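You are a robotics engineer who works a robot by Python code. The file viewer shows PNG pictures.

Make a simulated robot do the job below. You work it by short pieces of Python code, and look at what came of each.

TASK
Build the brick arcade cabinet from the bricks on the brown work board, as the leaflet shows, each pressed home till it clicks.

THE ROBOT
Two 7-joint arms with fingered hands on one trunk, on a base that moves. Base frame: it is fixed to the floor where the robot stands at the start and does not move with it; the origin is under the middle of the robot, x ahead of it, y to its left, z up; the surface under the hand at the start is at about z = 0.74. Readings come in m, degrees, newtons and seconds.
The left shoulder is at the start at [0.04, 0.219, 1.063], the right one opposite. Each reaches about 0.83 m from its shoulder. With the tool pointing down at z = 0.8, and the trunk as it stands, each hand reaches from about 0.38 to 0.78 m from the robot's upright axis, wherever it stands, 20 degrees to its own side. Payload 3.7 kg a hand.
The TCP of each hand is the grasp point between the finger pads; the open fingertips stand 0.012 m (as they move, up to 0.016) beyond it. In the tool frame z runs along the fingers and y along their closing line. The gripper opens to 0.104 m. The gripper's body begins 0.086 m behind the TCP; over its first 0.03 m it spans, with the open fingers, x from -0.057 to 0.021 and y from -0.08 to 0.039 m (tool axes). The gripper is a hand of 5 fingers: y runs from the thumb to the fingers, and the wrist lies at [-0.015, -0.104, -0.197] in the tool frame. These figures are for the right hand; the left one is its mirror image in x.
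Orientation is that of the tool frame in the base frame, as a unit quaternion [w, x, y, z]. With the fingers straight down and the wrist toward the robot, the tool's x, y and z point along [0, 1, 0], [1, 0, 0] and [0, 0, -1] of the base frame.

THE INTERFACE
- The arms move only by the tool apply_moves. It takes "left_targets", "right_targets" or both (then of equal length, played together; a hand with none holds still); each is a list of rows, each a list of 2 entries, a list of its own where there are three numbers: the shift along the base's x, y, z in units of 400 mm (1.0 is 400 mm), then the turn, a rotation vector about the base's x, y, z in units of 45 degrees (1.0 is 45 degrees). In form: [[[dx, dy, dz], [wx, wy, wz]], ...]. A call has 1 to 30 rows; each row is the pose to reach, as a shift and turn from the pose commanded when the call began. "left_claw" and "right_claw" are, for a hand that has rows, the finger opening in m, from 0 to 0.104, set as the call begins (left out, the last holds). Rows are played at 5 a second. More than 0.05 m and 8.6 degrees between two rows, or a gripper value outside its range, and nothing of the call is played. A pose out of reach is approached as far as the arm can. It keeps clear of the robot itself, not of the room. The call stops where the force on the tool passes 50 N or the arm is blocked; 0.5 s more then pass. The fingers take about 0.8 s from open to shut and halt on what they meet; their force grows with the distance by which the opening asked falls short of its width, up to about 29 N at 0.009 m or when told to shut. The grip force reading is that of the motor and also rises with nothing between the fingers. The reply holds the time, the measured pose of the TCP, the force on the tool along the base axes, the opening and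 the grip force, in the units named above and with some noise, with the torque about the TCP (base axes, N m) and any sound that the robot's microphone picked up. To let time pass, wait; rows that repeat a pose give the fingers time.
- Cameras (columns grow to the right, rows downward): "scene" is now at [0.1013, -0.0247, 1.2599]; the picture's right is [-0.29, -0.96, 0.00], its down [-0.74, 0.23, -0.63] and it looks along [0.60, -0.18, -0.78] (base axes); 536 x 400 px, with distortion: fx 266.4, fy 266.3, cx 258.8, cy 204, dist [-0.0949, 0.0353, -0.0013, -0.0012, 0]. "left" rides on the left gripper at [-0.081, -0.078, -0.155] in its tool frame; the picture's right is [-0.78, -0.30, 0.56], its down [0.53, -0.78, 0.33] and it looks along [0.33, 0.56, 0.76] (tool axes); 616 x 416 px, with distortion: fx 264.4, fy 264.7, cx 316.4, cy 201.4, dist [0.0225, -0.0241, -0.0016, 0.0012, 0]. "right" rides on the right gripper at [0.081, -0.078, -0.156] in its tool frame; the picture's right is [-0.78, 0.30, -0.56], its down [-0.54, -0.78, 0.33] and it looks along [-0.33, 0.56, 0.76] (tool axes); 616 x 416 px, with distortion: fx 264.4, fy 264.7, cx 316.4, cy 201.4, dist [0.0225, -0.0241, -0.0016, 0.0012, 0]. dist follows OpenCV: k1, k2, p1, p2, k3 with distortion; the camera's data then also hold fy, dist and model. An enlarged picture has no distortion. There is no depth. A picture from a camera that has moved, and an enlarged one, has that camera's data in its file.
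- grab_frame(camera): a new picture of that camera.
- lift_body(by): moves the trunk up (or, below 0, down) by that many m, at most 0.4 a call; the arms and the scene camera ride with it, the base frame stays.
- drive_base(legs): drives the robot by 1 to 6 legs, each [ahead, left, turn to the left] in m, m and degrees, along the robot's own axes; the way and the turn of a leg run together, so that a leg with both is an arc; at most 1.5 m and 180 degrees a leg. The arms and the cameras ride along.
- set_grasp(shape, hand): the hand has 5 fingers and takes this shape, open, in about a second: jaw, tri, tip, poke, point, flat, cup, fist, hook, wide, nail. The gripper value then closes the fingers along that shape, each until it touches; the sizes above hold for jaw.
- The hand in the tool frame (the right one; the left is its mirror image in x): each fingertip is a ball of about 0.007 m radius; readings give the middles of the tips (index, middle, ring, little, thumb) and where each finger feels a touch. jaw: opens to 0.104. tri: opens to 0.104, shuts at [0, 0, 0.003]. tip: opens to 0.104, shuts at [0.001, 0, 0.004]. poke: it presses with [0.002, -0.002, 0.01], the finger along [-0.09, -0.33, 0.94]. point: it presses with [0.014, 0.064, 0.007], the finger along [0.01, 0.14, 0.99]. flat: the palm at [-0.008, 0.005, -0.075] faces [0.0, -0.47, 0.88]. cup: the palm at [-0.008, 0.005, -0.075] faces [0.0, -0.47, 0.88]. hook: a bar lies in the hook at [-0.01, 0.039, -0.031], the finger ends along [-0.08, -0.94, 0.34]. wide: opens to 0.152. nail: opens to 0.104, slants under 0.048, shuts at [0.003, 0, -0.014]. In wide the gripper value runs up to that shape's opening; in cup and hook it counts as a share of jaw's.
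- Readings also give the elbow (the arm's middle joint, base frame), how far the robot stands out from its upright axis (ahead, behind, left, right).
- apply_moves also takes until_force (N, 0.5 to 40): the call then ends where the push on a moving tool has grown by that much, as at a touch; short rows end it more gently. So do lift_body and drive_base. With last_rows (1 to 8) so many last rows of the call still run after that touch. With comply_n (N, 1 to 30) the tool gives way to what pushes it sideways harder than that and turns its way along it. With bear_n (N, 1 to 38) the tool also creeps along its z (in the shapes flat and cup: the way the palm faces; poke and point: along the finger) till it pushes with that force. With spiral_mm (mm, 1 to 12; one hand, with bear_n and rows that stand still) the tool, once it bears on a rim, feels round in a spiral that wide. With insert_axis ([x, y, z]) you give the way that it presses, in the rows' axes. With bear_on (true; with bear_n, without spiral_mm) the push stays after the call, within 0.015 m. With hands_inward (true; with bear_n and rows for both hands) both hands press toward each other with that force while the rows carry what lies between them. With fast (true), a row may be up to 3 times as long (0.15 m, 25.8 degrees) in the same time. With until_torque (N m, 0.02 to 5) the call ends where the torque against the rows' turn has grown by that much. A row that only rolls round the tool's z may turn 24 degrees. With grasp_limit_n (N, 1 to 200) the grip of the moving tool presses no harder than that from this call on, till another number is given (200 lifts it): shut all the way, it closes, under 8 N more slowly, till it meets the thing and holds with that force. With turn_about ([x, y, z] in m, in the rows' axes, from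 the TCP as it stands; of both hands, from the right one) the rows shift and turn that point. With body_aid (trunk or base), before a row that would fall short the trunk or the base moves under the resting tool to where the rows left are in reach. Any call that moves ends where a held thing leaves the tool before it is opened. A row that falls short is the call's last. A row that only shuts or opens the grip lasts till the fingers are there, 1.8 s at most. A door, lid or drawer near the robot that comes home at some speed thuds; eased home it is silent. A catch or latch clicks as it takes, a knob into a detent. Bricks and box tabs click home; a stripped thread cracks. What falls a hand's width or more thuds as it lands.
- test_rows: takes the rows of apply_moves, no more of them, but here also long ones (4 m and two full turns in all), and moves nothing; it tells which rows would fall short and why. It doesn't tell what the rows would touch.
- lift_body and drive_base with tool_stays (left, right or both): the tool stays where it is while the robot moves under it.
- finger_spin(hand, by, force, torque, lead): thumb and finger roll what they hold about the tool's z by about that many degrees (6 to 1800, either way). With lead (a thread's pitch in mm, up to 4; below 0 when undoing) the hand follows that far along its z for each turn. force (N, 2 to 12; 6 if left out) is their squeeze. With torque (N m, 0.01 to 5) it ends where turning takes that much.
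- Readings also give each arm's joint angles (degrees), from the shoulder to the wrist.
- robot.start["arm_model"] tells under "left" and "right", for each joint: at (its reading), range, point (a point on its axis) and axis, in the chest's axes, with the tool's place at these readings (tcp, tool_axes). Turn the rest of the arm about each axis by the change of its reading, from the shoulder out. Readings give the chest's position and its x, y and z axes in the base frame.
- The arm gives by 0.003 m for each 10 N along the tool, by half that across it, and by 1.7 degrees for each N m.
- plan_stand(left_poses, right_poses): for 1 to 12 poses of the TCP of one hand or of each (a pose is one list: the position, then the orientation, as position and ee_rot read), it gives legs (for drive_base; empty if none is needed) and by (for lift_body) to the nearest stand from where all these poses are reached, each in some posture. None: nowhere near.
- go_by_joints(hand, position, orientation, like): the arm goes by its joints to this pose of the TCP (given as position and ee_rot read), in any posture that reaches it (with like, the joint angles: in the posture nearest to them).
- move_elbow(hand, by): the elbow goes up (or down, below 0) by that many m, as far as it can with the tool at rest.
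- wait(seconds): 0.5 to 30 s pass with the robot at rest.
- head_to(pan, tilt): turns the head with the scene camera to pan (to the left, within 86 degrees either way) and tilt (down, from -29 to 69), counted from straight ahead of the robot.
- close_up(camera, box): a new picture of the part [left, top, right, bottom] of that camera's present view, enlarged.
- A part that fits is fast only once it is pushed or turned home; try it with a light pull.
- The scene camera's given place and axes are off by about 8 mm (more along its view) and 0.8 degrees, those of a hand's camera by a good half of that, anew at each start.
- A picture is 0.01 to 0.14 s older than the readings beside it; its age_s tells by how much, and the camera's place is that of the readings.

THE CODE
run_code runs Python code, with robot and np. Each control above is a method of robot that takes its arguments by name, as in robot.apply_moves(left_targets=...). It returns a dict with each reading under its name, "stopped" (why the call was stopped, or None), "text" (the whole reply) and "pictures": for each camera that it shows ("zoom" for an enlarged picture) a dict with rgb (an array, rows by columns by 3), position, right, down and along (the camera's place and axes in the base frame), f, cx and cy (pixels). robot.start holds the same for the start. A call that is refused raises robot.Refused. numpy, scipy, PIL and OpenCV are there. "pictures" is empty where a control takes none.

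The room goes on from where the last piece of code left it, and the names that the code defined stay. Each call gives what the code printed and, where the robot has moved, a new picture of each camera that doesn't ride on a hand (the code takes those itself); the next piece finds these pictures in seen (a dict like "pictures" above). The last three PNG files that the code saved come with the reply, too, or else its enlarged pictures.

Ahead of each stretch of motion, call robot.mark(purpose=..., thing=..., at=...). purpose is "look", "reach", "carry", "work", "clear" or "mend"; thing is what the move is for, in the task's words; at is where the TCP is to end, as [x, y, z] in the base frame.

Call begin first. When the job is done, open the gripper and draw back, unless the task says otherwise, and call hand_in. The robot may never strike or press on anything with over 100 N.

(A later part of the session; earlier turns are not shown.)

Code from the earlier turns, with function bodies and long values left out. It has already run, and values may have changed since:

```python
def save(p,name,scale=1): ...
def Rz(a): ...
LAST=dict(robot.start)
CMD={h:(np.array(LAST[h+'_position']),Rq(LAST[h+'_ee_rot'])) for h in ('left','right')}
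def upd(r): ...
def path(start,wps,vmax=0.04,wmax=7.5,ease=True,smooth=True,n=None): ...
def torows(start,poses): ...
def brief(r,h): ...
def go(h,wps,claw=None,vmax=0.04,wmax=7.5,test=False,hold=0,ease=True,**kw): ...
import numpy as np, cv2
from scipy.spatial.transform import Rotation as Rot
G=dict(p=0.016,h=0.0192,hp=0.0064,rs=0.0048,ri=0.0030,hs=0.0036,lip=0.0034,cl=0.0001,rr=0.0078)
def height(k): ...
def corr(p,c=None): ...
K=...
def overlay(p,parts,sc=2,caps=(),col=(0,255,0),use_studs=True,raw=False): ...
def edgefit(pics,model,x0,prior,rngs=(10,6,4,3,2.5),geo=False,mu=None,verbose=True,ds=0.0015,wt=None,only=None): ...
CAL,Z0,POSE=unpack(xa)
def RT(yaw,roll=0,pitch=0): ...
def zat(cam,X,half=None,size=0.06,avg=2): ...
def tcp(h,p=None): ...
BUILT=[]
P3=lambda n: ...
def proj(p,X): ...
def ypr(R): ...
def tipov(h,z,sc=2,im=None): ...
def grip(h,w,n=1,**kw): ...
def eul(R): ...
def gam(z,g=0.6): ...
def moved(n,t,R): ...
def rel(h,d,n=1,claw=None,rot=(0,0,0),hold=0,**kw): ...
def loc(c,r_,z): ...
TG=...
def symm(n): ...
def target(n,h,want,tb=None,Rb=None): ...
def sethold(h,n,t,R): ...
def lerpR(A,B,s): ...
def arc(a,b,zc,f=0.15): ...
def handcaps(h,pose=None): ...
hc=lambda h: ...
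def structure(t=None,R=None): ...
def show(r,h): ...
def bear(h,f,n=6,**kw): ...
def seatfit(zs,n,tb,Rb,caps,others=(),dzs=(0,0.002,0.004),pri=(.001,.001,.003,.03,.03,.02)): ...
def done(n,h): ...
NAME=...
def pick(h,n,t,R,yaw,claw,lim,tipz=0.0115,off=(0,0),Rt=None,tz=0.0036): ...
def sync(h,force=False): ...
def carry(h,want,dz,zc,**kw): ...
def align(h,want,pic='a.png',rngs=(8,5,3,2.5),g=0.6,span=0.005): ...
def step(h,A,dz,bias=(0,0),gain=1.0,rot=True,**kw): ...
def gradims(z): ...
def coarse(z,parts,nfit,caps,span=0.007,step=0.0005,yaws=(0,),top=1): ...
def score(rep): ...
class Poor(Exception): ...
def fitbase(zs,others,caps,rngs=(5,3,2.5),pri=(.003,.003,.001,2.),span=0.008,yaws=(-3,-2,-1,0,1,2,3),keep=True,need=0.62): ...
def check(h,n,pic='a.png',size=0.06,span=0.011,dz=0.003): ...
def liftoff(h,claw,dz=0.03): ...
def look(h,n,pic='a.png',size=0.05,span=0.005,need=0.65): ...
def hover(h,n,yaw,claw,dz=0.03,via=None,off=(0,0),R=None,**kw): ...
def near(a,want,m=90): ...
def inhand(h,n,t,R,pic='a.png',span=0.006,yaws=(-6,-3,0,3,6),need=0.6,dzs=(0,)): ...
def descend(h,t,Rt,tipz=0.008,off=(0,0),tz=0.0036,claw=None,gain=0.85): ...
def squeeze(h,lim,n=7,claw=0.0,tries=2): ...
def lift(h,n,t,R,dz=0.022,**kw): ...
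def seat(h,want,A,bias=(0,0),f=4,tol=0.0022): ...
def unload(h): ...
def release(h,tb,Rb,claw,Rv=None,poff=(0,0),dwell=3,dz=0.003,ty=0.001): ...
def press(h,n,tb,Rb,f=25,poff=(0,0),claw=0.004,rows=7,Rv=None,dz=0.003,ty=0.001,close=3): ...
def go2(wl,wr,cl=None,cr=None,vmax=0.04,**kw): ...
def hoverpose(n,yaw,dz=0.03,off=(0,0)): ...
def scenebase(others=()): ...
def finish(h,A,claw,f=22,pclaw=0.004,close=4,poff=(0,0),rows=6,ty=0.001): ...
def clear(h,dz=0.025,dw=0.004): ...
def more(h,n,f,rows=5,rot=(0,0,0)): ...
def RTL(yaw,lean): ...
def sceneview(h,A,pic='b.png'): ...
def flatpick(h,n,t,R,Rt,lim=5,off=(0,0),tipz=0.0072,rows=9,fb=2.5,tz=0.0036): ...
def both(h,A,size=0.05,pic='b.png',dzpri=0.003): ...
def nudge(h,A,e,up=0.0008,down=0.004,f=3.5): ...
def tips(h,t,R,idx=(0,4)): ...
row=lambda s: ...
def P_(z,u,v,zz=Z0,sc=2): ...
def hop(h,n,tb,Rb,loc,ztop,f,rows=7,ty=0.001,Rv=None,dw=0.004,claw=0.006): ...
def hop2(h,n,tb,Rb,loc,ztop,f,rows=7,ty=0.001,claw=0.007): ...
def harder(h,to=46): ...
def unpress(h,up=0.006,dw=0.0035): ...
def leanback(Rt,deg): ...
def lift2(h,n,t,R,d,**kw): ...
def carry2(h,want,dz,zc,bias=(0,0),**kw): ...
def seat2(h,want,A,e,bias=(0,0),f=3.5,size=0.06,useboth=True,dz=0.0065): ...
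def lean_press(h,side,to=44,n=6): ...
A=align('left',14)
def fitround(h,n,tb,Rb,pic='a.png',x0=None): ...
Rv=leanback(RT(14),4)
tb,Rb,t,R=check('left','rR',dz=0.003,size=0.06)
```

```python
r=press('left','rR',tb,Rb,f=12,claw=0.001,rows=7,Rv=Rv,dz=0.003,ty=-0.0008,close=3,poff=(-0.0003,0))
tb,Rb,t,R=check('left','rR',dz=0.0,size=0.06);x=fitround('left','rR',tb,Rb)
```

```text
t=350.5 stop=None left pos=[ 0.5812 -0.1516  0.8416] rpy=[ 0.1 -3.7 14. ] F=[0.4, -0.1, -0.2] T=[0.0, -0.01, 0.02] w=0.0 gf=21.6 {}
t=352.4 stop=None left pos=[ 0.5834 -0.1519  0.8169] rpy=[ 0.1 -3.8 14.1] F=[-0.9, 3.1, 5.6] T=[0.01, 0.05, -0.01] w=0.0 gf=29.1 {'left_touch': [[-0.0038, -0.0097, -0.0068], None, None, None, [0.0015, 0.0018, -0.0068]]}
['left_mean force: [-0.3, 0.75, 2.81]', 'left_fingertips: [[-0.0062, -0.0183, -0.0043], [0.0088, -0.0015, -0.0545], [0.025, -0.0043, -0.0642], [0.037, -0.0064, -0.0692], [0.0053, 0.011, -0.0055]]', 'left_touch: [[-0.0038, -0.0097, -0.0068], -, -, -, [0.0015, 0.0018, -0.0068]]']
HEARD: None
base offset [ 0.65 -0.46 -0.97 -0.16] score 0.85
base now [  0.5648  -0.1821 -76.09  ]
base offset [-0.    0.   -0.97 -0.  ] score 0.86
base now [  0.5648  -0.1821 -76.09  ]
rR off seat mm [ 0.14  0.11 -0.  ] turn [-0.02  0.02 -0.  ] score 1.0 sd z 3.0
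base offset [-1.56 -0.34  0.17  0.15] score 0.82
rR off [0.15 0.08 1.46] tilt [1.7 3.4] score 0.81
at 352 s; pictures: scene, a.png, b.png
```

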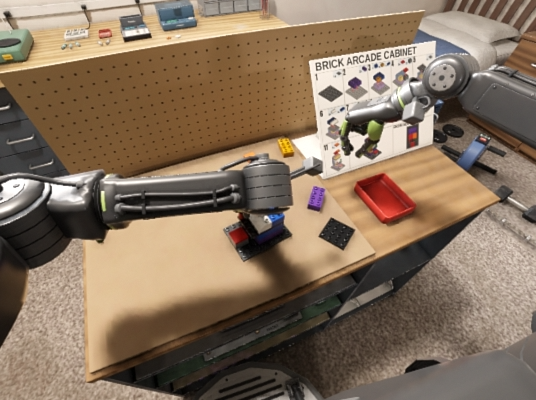

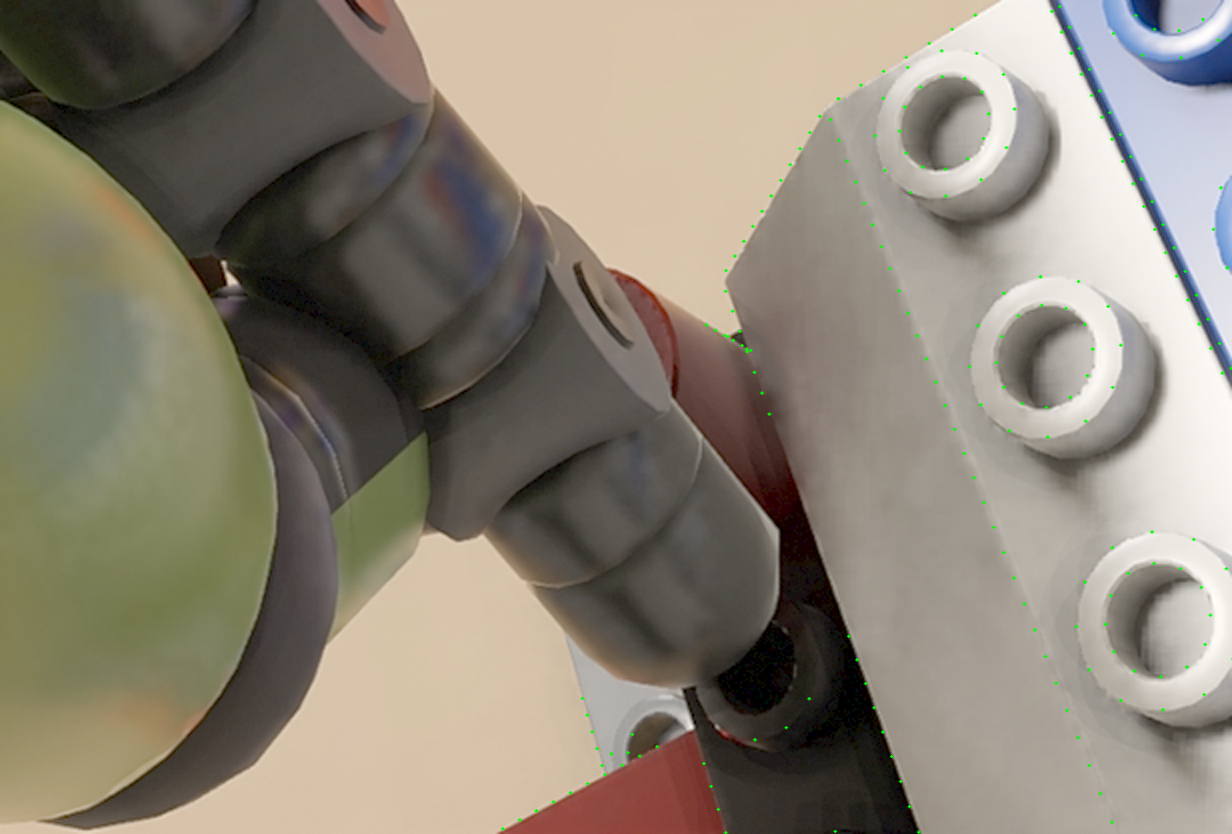

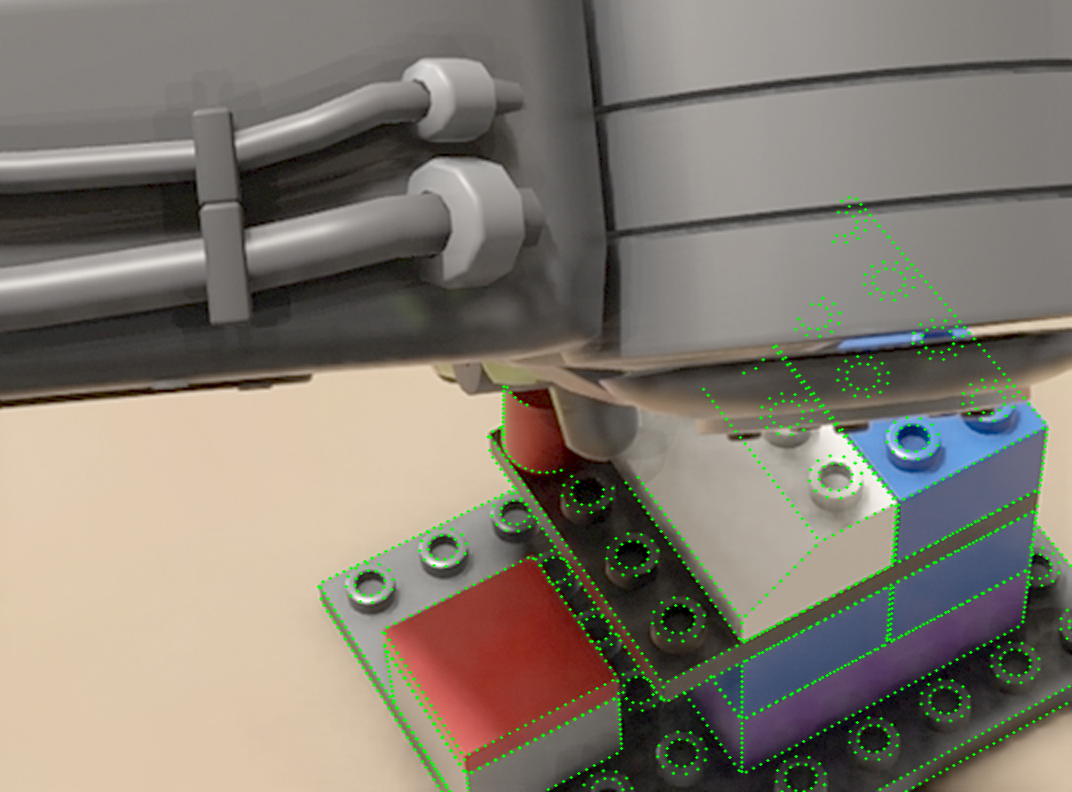

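```python
robot.mark(purpose='mend',thing=NAME['rR'],at=[0.5815,-0.152,0.842])
sync('left',True);pc,Rc=CMD['left']
r=go('left',[(pc+[0,0,0.026],Rv)],vmax=0.011,ease=False);sync('left',r['stopped'] is not None)
if r['stopped']:
    r=go('left',[(pc+[0,0,0.026],Rv)],vmax=0.011,ease=False);sync('left')
r=grip('left',0.012,n=2);show(r,'left')
tb,Rb,t,R=check('left','rR',dz=0.001,size=0.06);x=fitround('left','rR',tb,Rb)
```

```text
t=353.5 stop=None left pos=[ 0.5835 -0.1525  0.8403] rpy=[ 0.2 -3.8 13.9] F=[0.4, -0.3, -0.7] T=[-0.04, 0.0, 0.04] w=0.0 gf=28.8 {}
t=354.7 stop=None left pos=[ 0.5837 -0.1521  0.8403] rpy=[ 0.2 -3.8 13.9] F=[0.0, 0.3, 0.5] T=[-0.01, -0.06, 0.04] w=0.0118 gf=0.0 {}
['left_mean force: [-0.01, -0.03, -0.15]', 'left_fingertips: [[-0.0007, 0.0122, 0.0043], [0.008, -0.0035, -0.0477], [0.0247, -0.0072, -0.0551], [0.0372, -0.0077, -0.0623], [0.001, -0.0136, 0.0033]]']
base offset [-2.45 -0.94  1.07  0.04] score 0.84
base now [  0.5624  -0.183  -76.05  ]
base offset [ 0.01  0.02  1.04 -0.  ] score 0.86
base now [  0.5624  -0.183  -76.05  ]
rR off seat mm [ 0.36  0.26 -0.43] turn [-0.5   0.86 -0.  ] score 0.66 sd z 1.47
base offset [ 0.39 -0.79  0.16  0.05] score 0.87
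rR off [ 0.1  -0.1   0.98] tilt [1.  4.2] score 0.85
at 355 s; pictures: scene, a.png, b.png
```

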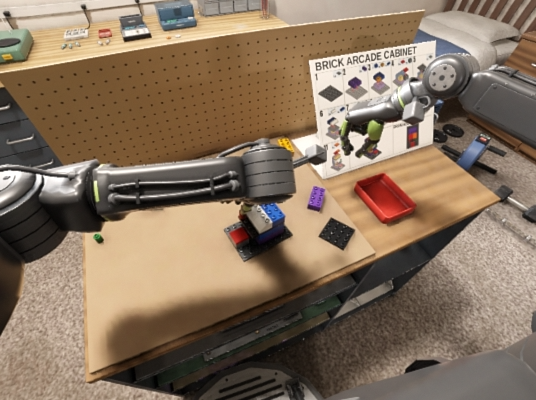

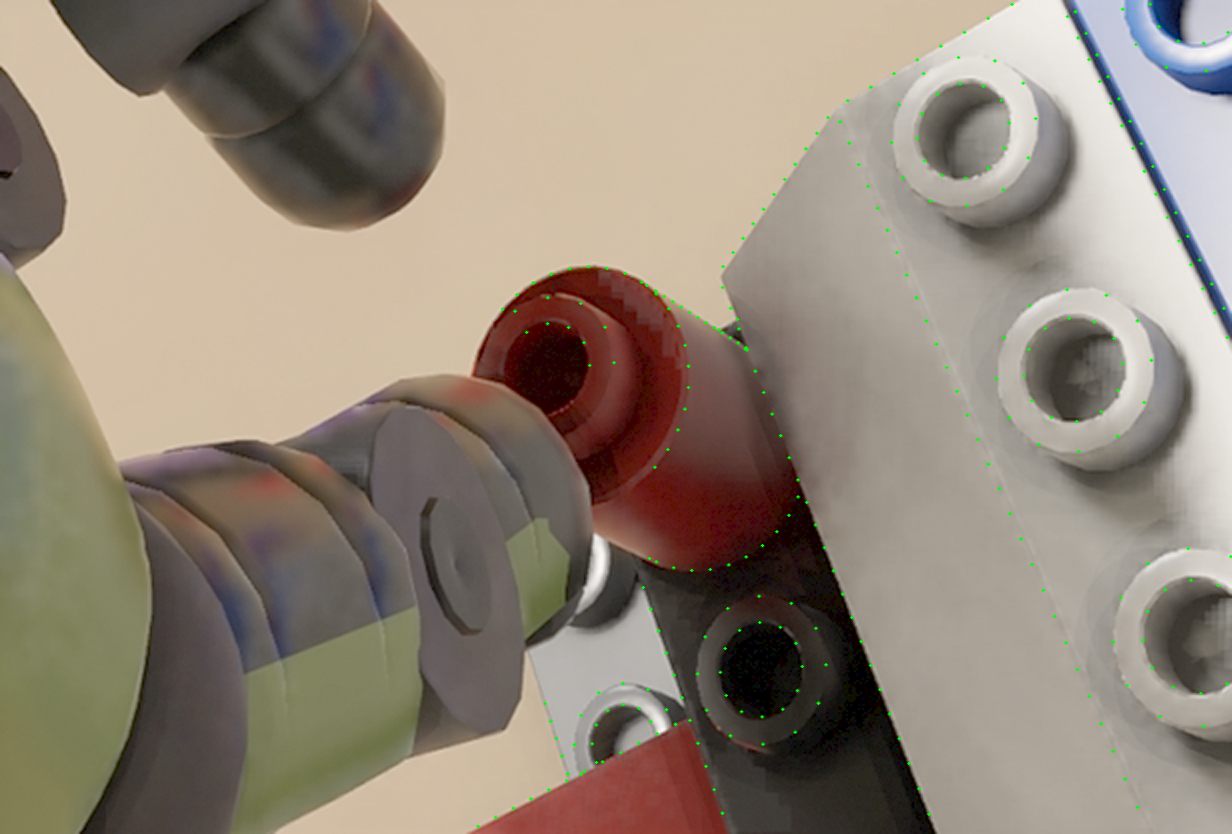

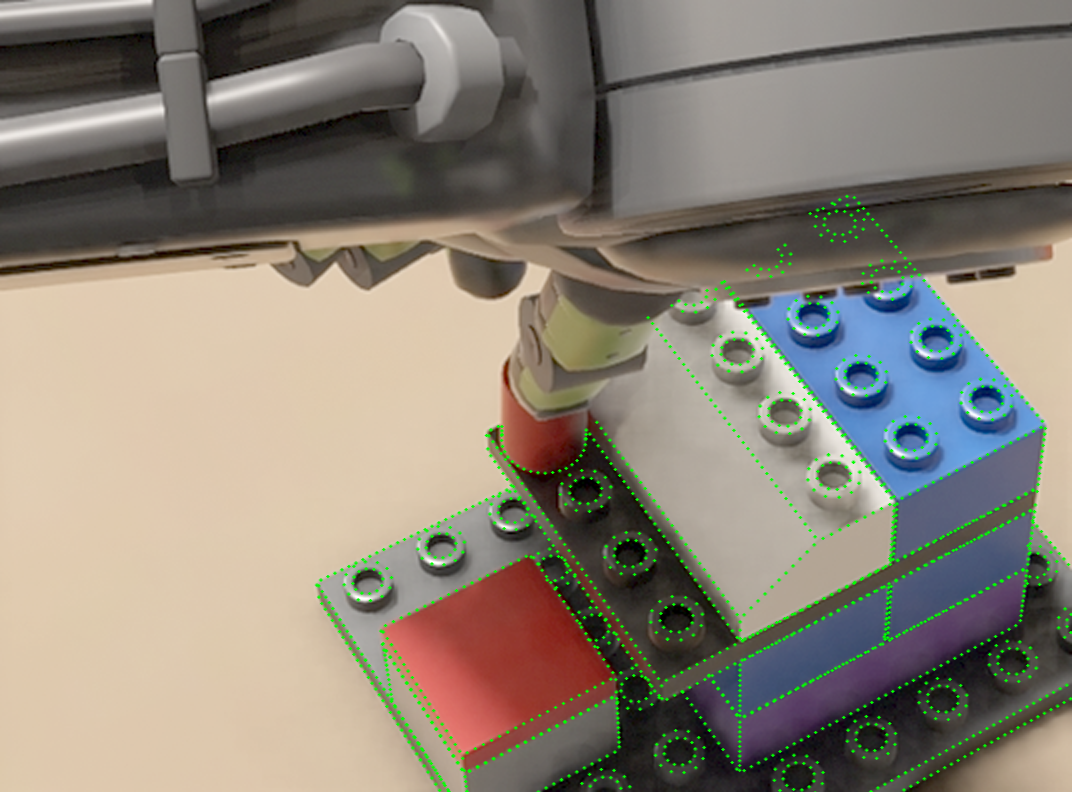

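```python
def press1(h,n,tb,Rb,f,Rv,poff=(0,0),dz=0.001,rows=6,claw=None):
    """press with the index tip alone on the part's top"""
    sync(h);k=K[n];l,yw=TG[n];p,Rm=tcp(h);pc,Rc=CMD[h];F=np.array(LAST[h+'_fingertips'])[0]
    c=F+[0,0.0015,0.0078];X=tb+Rb@(l+np.r_[poff,0])+[0,0,height(k)+G['hs']+dz+0.0015];tg=X-Rv@c
    robot.mark(purpose='work',thing=NAME[n],at=[float(a) for a in tg-[0,0,0.004]])
    d=tg-p;r=go(h,[(pc+d*[1,1,0],Rv),(pc+d,Rv)],vmax=0.007,claw=claw);assert r['stopped'] is None
    sync(h);p,Rm=tcp(h);err=X-(p+Rm@c);err[2]=0;print('err',np.round(Rb.T@err*1000,1));err*=0.8
    rw=[[list(map(float,err/0.4)),[0,0,0]]]*rows
    r=upd(robot.apply_moves(**{h+'_targets':rw},bear_n=f));brief(r,h);sync(h)
    CMD[h]=(np.r_[(CMD[h][0]+err)[:2],tcp(h)[0][2]-0.0005*r[h+'_force'][2]],Rv);print('HEARD:',r.get('heard'));return r
r=press1('left','rR',tb,Rb,12,Rv,poff=(-0.0007,0),dz=0.002)
tb,Rb,t,R=check('left','rR',dz=0.0,size=0.06);x=fitround('left','rR',tb,Rb)
```

```text
t=356.0 stop=None left pos=[ 0.5672 -0.1579  0.8403] rpy=[ 0.2 -3.8 13.9] F=[0.1, -0.4, -0.1] T=[0.04, 0.03, -0.01] w=0.011 gf=0.0 {}
err [-0.2 -1.2  0. ]
t=357.7 stop=None left pos=[ 0.5656 -0.1579  0.8349] rpy=[-0.3 -4.7 14.1] F=[-2.3, 2.0, 12.7] T=[0.05, -0.14, 0.01] w=0.01 gf=0.0 {'left_touch': [[-0.0041, 0.013, 0.0118], None, None, None, None]}
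HEARD: None
base offset [ 0.85 -0.27  0.02 -0.17] score 0.84
base now [  0.5632  -0.1833 -76.22  ]
base offset [-0.    0.03 -0.03  0.03] score 0.84
base now [  0.5632  -0.1833 -76.19  ]
rR off seat mm [0.12 0.19 0.33] turn [-0.53  0.47  0.  ] score 0.74 sd z 1.43
base offset [-0.35 -0.57 -0.04  0.16] score 0.81
rR off [ 0.05 -0.21  0.6 ] tilt [-1.2  1.6] score 0.87
at 358 s; pictures: scene, a.png, b.png
```

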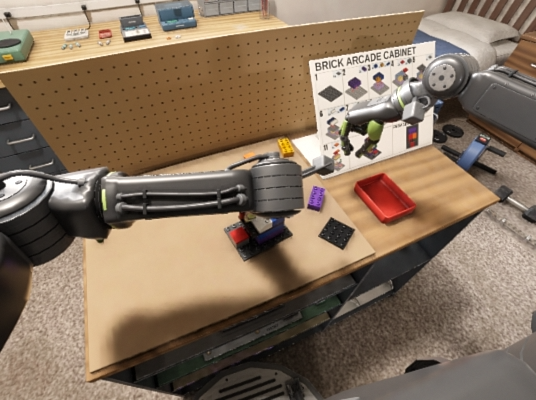

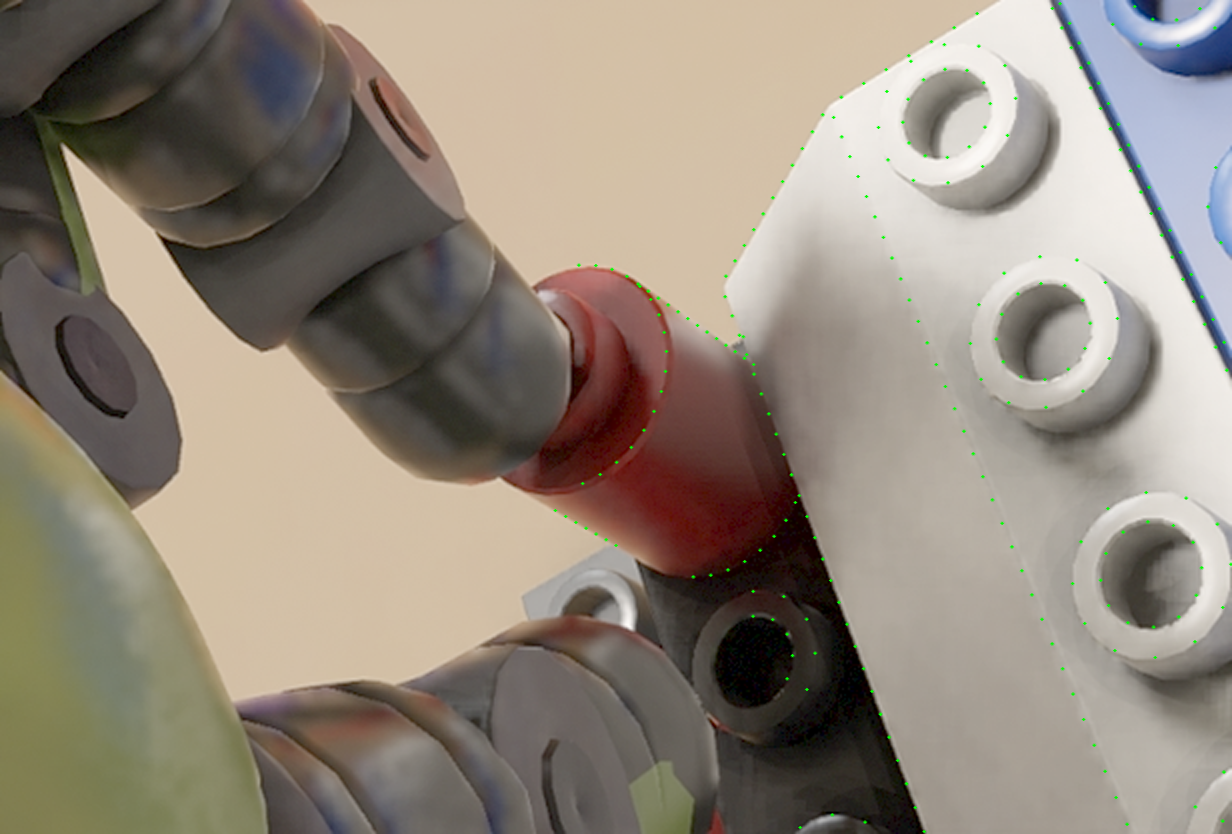

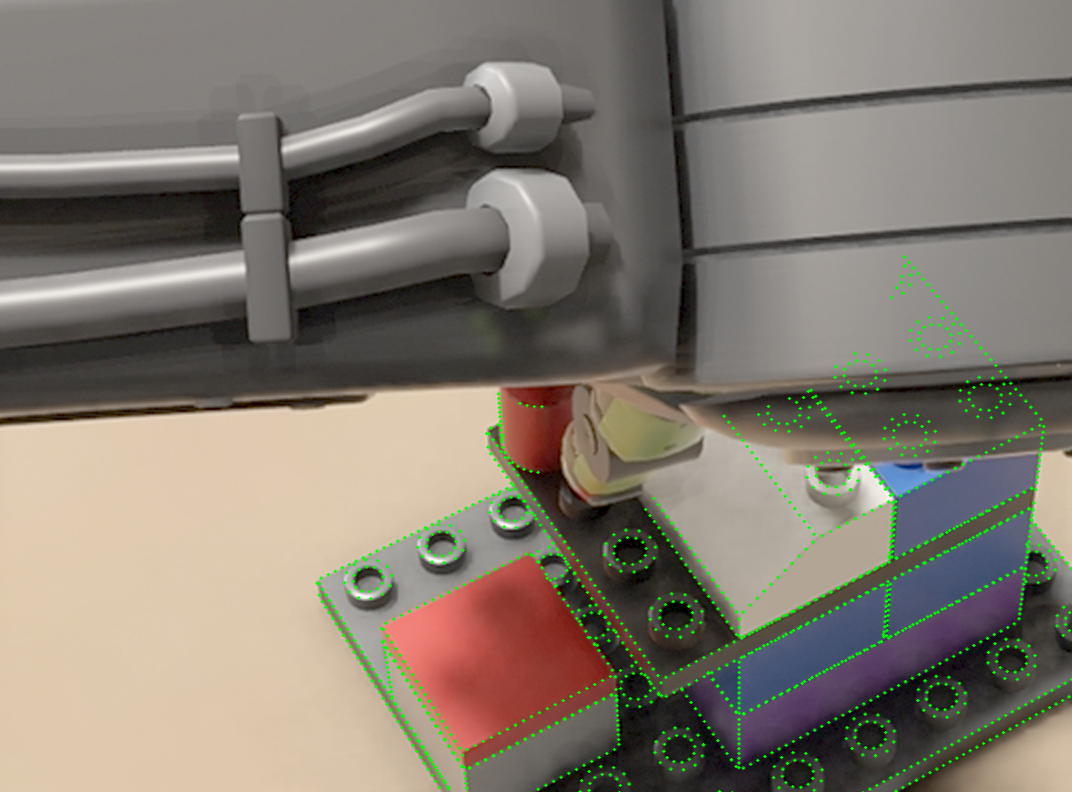

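```python
r=lean_press('left',[-0.0012,0.0014,0],17,n=5)
x=fitround('left','rR',*check('left','rR',dz=0.0,size=0.06)[:2])
```

```text
t=358.9 stop=None left pos=[ 0.5639 -0.1564  0.8356] rpy=[-0.4 -4.8 14. ] F=[-1.5, -1.1, 17.3] T=[-0.02, -0.22, 0.03] w=0.0106 gf=0.0 {'left_touch': [[-0.0036, 0.0136, 0.012], None, None, None, None], 'heard': 'click'}
HEARD: click
base offset [-0.43 -0.31 -0.6   0.1 ] score 0.84
base now [  0.5628  -0.1836 -76.09  ]
base offset [ 0.03  0.02 -0.65  0.  ] score 0.84
base now [  0.5628  -0.1836 -76.09  ]
rR off seat mm [-0.12  0.07  0.18] turn [-0.29 -0.    0.  ] score 0.84 sd z 1.43
base offset [-0.02 -0.34 -0.02  0.05] score 0.81
rR off [ 0.   -0.13  0.08] tilt [-0.8 -0.2] score 0.9
at 359 s; pictures: scene, a.png, b.png
```

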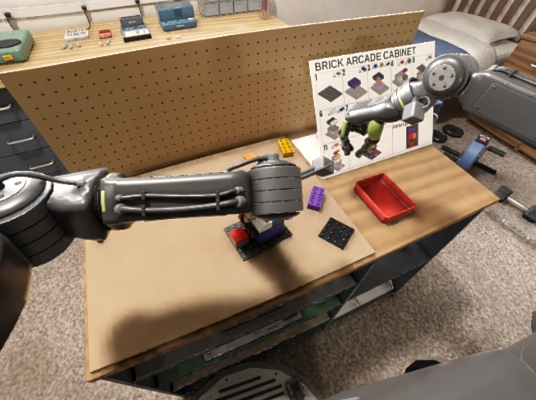

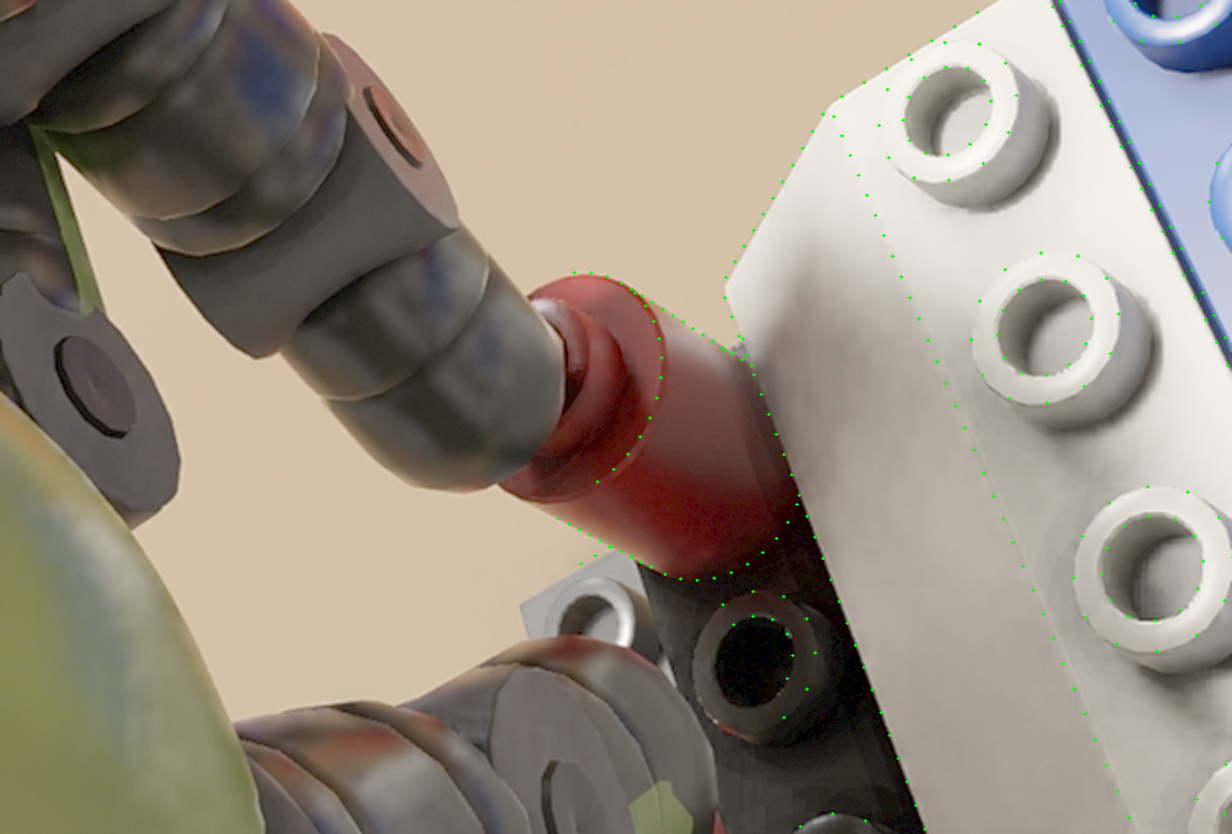

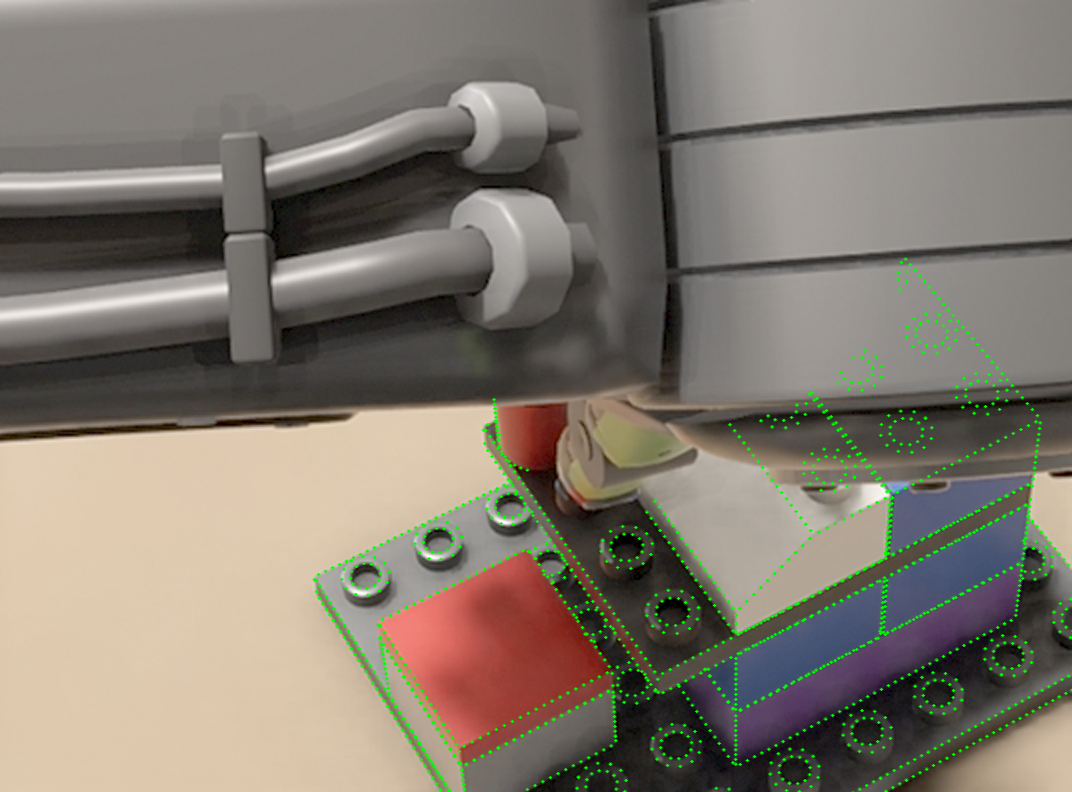

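```python
done('rR','left')
x,y,_=POSE['gR'];tgt,Rh=hoverpose('gR',14,0.03,off=(0.0005,0.0015));Rh=leanback(Rh,2.5)
robot.mark(purpose='reach',thing=NAME['gR'],at=[float(x),float(y),float(Z0+0.012)])
sync('left');p,Rm=tcp('left');pc,Rc=CMD['left']
w=[(np.r_[pc[:2],p[2]+0.012],Rc),(np.r_[pc[:2]+[0.004,0.035],p[2]+0.02],Rc),(tgt+[-0.012,-0.05,0.02],Rh),(tgt,Rh)]
poses=path((pc,Rc),w[:1],vmax=0.011,ease=False)+path(w[0],w[1:])
r=upd(robot.apply_moves(left_targets=torows((pc,Rc),poses),left_claw=0.028));brief(r,'left');assert r['stopped'] is None;CMD['left']=poses[-1]
sync('left');print(r['left_joint angles'],tcp('left')[0]-tgt,r['left_fingertips'])
t,R=look('left','gR',size=0.035,need=0.55)
```

```text
t=362.5 stop=None left pos=[0.6489 0.1681 0.7946] rpy=[ 0.5 -2.5 13.8] F=[0.2, -0.2, -0.3] T=[-0.01, -0.01, 0.0] w=0.0267 gf=0.0 {}
[82.1, 50.2, -96.8, 111.7, 40.2, -73.8, 85.7] [-0.00078452 -0.00158251  0.00219279] [[-0.0002, 0.0212, 0.0038], [0.008, -0.0035, -0.0477], [0.0247, -0.0072, -0.0551], [0.0369, -0.008, -0.061], [-0.0006, -0.0219, 0.0031]]
gR seen off [0.12 0.19 0.01 0.  ] score 0.83
at 363 s; pictures: scene, a.png
```

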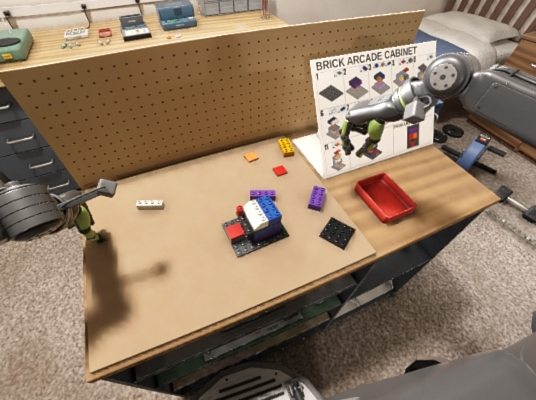

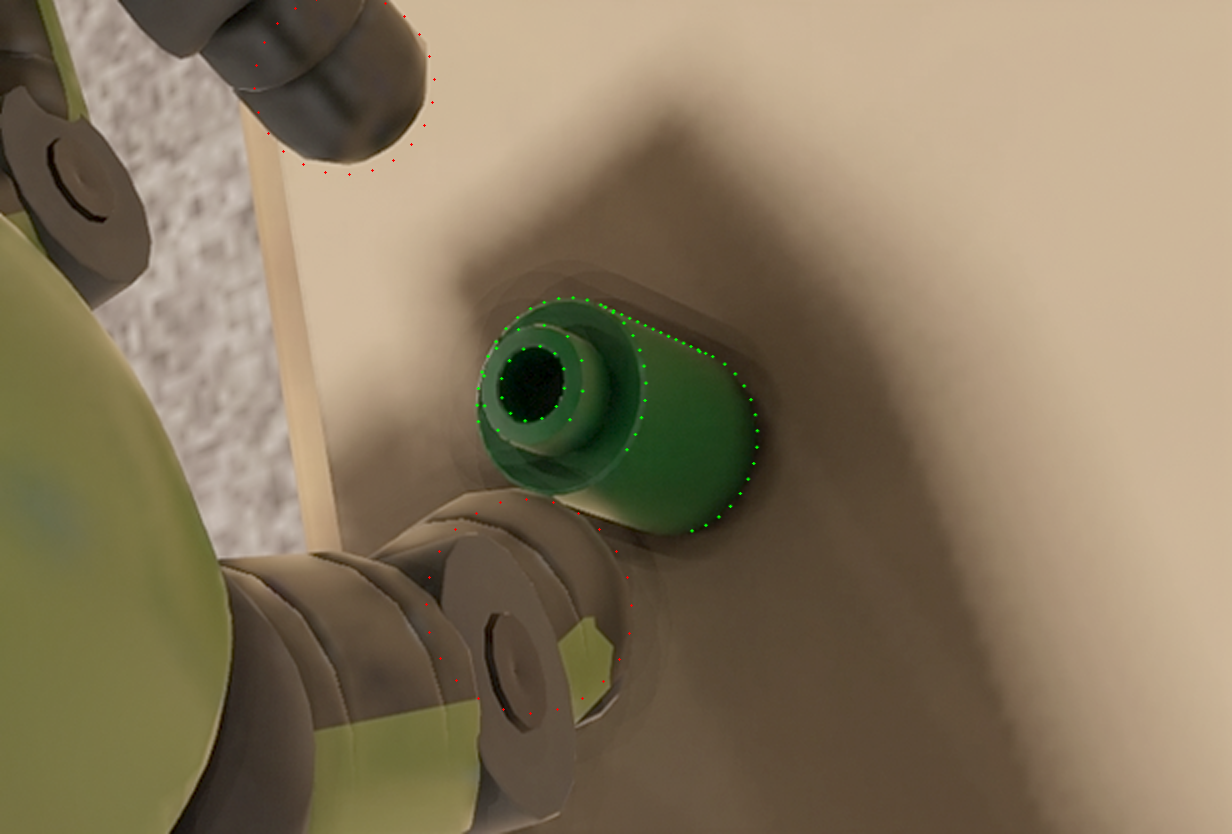

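```python
Rt=leanback(RT(14),2.5)
r=descend('left',t,Rt,tipz=0.0128,off=(0.0008,0.001),tz=0.0033);tips('left',t,Rz(14-90))
r=squeeze('left',8,6);tips('left',t,Rz(14-90))
assert r['left_gripper_force']>2 and r['left_grip_width']>0.006
t,R=lift2('left','gR',t,R,[-0.002,-0.008,0.022],need=0.5)
```

```text
t=363.8 stop=None left pos=[0.6487 0.1698 0.7661] rpy=[ 0.5 -2.5 13.7] F=[0.2, 0.6, 1.0] T=[0.0, -0.03, -0.04] w=0.0267 gf=0.0 {}
err [-0.6 -1.8 -0.9]
tips in part frame [[1.0, 21.2, 12.4], [1.2, -21.9, 11.3]]
t=365.8 stop=None left pos=[0.6487 0.1699 0.7662] rpy=[ 0.5 -2.3 13.8] F=[0.8, 0.3, 0.0] T=[0.0, -0.03, -0.02] w=0.0093 gf=7.8 {'left_touch': [[-0.0013, 0.0059, 0.0042], None, None, None, [0.0001, -0.0096, 0.0035]]}
['left_mean force: [-0.1, -0.1, 0.23]', 'left_fingertips: [[-0.0012, 0.0115, 0.0043], [0.0086, -0.0026, -0.0585], [0.0242, -0.0058, -0.065], [0.0367, -0.0065, -0.0696], [-0.0002, -0.0151, 0.0031]]', 'left_touch: [[-0.0013, 0.0059, 0.0042], -, -, -, [0.0001, -0.0096, 0.0035]]']
tips in part frame [[1.9, 11.5, 11.6], [0.8, -15.2, 11.6]]
t=367.1 stop=None left pos=[0.6476 0.1622 0.7872] rpy=[ 0.3 -2.6 13.8] F=[0.1, 0.0, 0.2] T=[-0.01, 0.02, -0.04] w=0.0096 gf=8.3 {'left_touch': [[-0.0006, 0.0059, 0.0045], None, None, None, [0.0001, -0.0097, 0.0028]]}
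['left_fingertips: [[-0.0012, 0.0115, 0.0043], [0.0086, -0.0026, -0.0585], [0.0243, -0.0036, -0.0658], [0.0367, -0.0065, -0.0696], [-0.0002, -0.0151, 0.0031]]', 'left_touch: [[-0.0006, 0.0059, 0.0045], -, -, -, [0.0001, -0.0097, 0.0028]]']
score 0.87
in hand gR [-0.6 -1.3 15.4] [ -1.62   2.   -13.61]
at 367 s; pictures: scene, a.png
```

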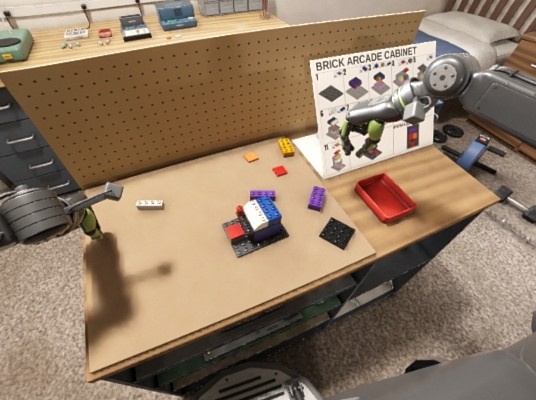

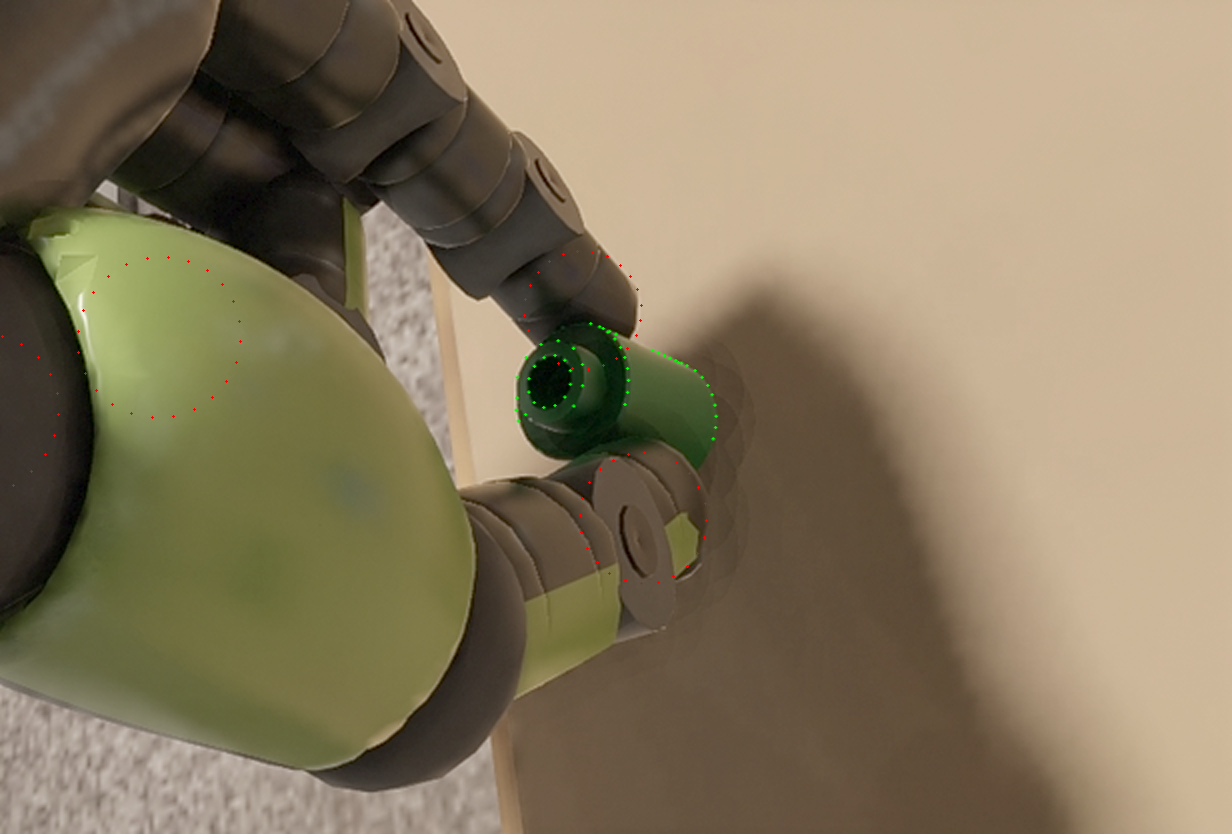

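```python
zs,st=scenebase()
carry2('left',14,0.013,0.842,bias=(-0.004,0))
A=align('left',14);e=both('left',A,size=0.045)
```

```text
base offset [ 7.66  5.49  0.1  -5.74] score 0.92
base now [  0.5705  -0.1781 -81.83  ]
hand yaw [ 1.11 -2.33 13.95]
t=369.9 stop=None left pos=[ 0.5417 -0.1544  0.8299] rpy=[ 1.1 -2.3 14. ] F=[-0.1, -0.9, 0.1] T=[0.02, 0.0, 0.0] w=0.0088 gf=7.8 {'left_touch': [[-0.0013, 0.0078, 0.0039], None, None, None, [-0.0008, -0.0092, 0.0034]]}
err [-2.1 -0.3 -1.7]
fit: [(0, 44, 0.64, 0.91)]
in hand gR [-1.3 -1.2 15.7] [ -2.32   1.44 -13.6 ]
base offset [-0.    1.15 -1.3  -0.06] score 0.89
base now [  0.5705  -0.1769 -81.89  ]
part off seat (plate axes, mm) [-2.07 -2.14 12.25] turn [-0.75 -0.48  0.09] sd [0.7  0.97 1.55] [1.56 1.53 0.01]
base offset [-0.17 -1.03  0.26  0.03] score 0.77
both: off seat [-1.71 -2.3  12.51] turn [-1.38 -0.56 82.38] sd [0.29 0.37 0.59] score 0.8
at 370 s; pictures: scene, a.png, b.png
```

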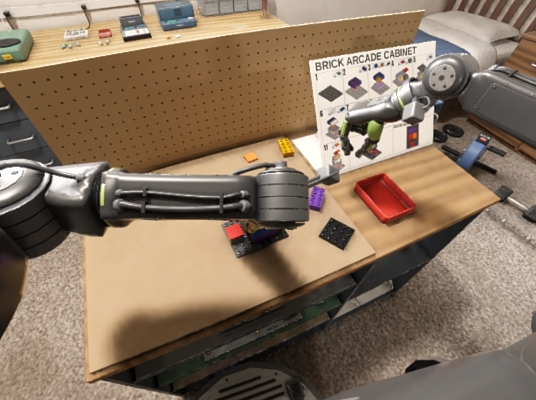

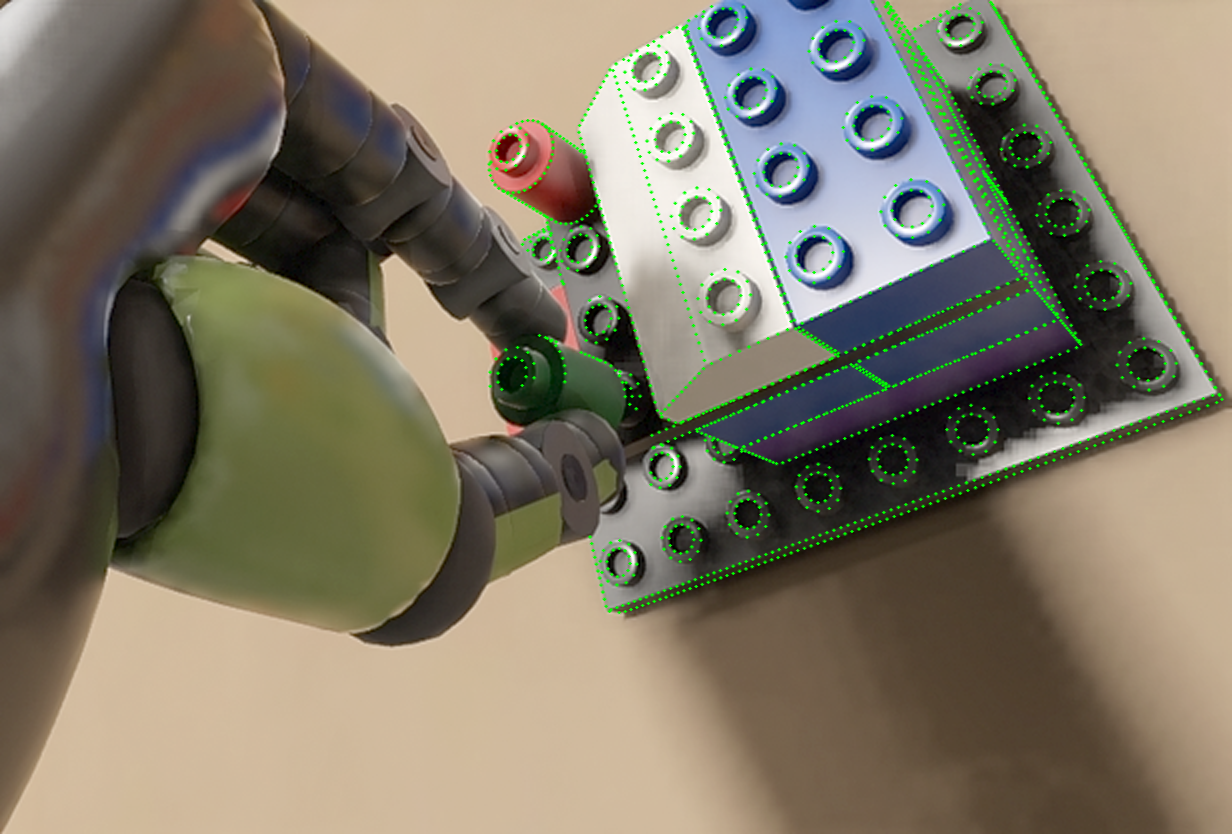

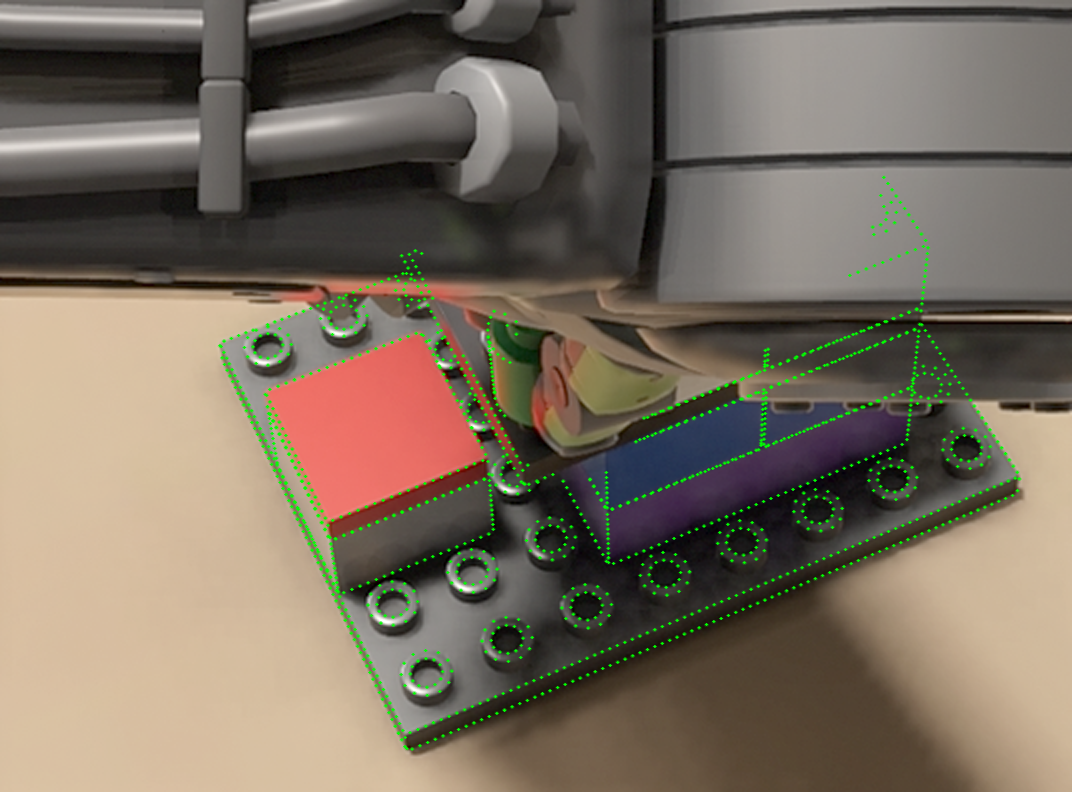

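```python
A,e=seat2('left',14,A,e,bias=(-0.0003,0),f=2.5,size=0.045)
```

```text
t=371.7 stop=None left pos=[ 0.5453 -0.1533  0.8232] rpy=[ 1.8 -2.1 14. ] F=[0.0, 0.0, 0.7] T=[-0.01, 0.03, 0.05] w=0.0094 gf=7.7 {'left_touch': [[-0.0008, 0.0066, 0.0036], None, None, None, [-0.0021, -0.0092, 0.0024]]}
fit: [(0, 46, 0.37, 0.93)]
in hand gR [-1.  -1.1 15.6] [ -2.35   1.83 -13.61]
base offset [ 0.17 -0.52  0.33  0.01] score 0.91
base now [  0.5706  -0.1774 -81.88  ]
part off seat (plate axes, mm) [-3.34  1.54  6.05] turn [-0.15  0.24  0.11] sd [0.66 0.97 1.5 ] [1.41 1.29 0.01]
base offset [-0.34 -0.57  0.28  0.02] score 0.76
both: off seat [-3.06  1.25  6.7 ] turn [ 0.35  0.37 82.38] sd [0.28 0.35 0.55] score 0.78
still off; not lowered
at 372 s; pictures: scene, a.png, b.png
```

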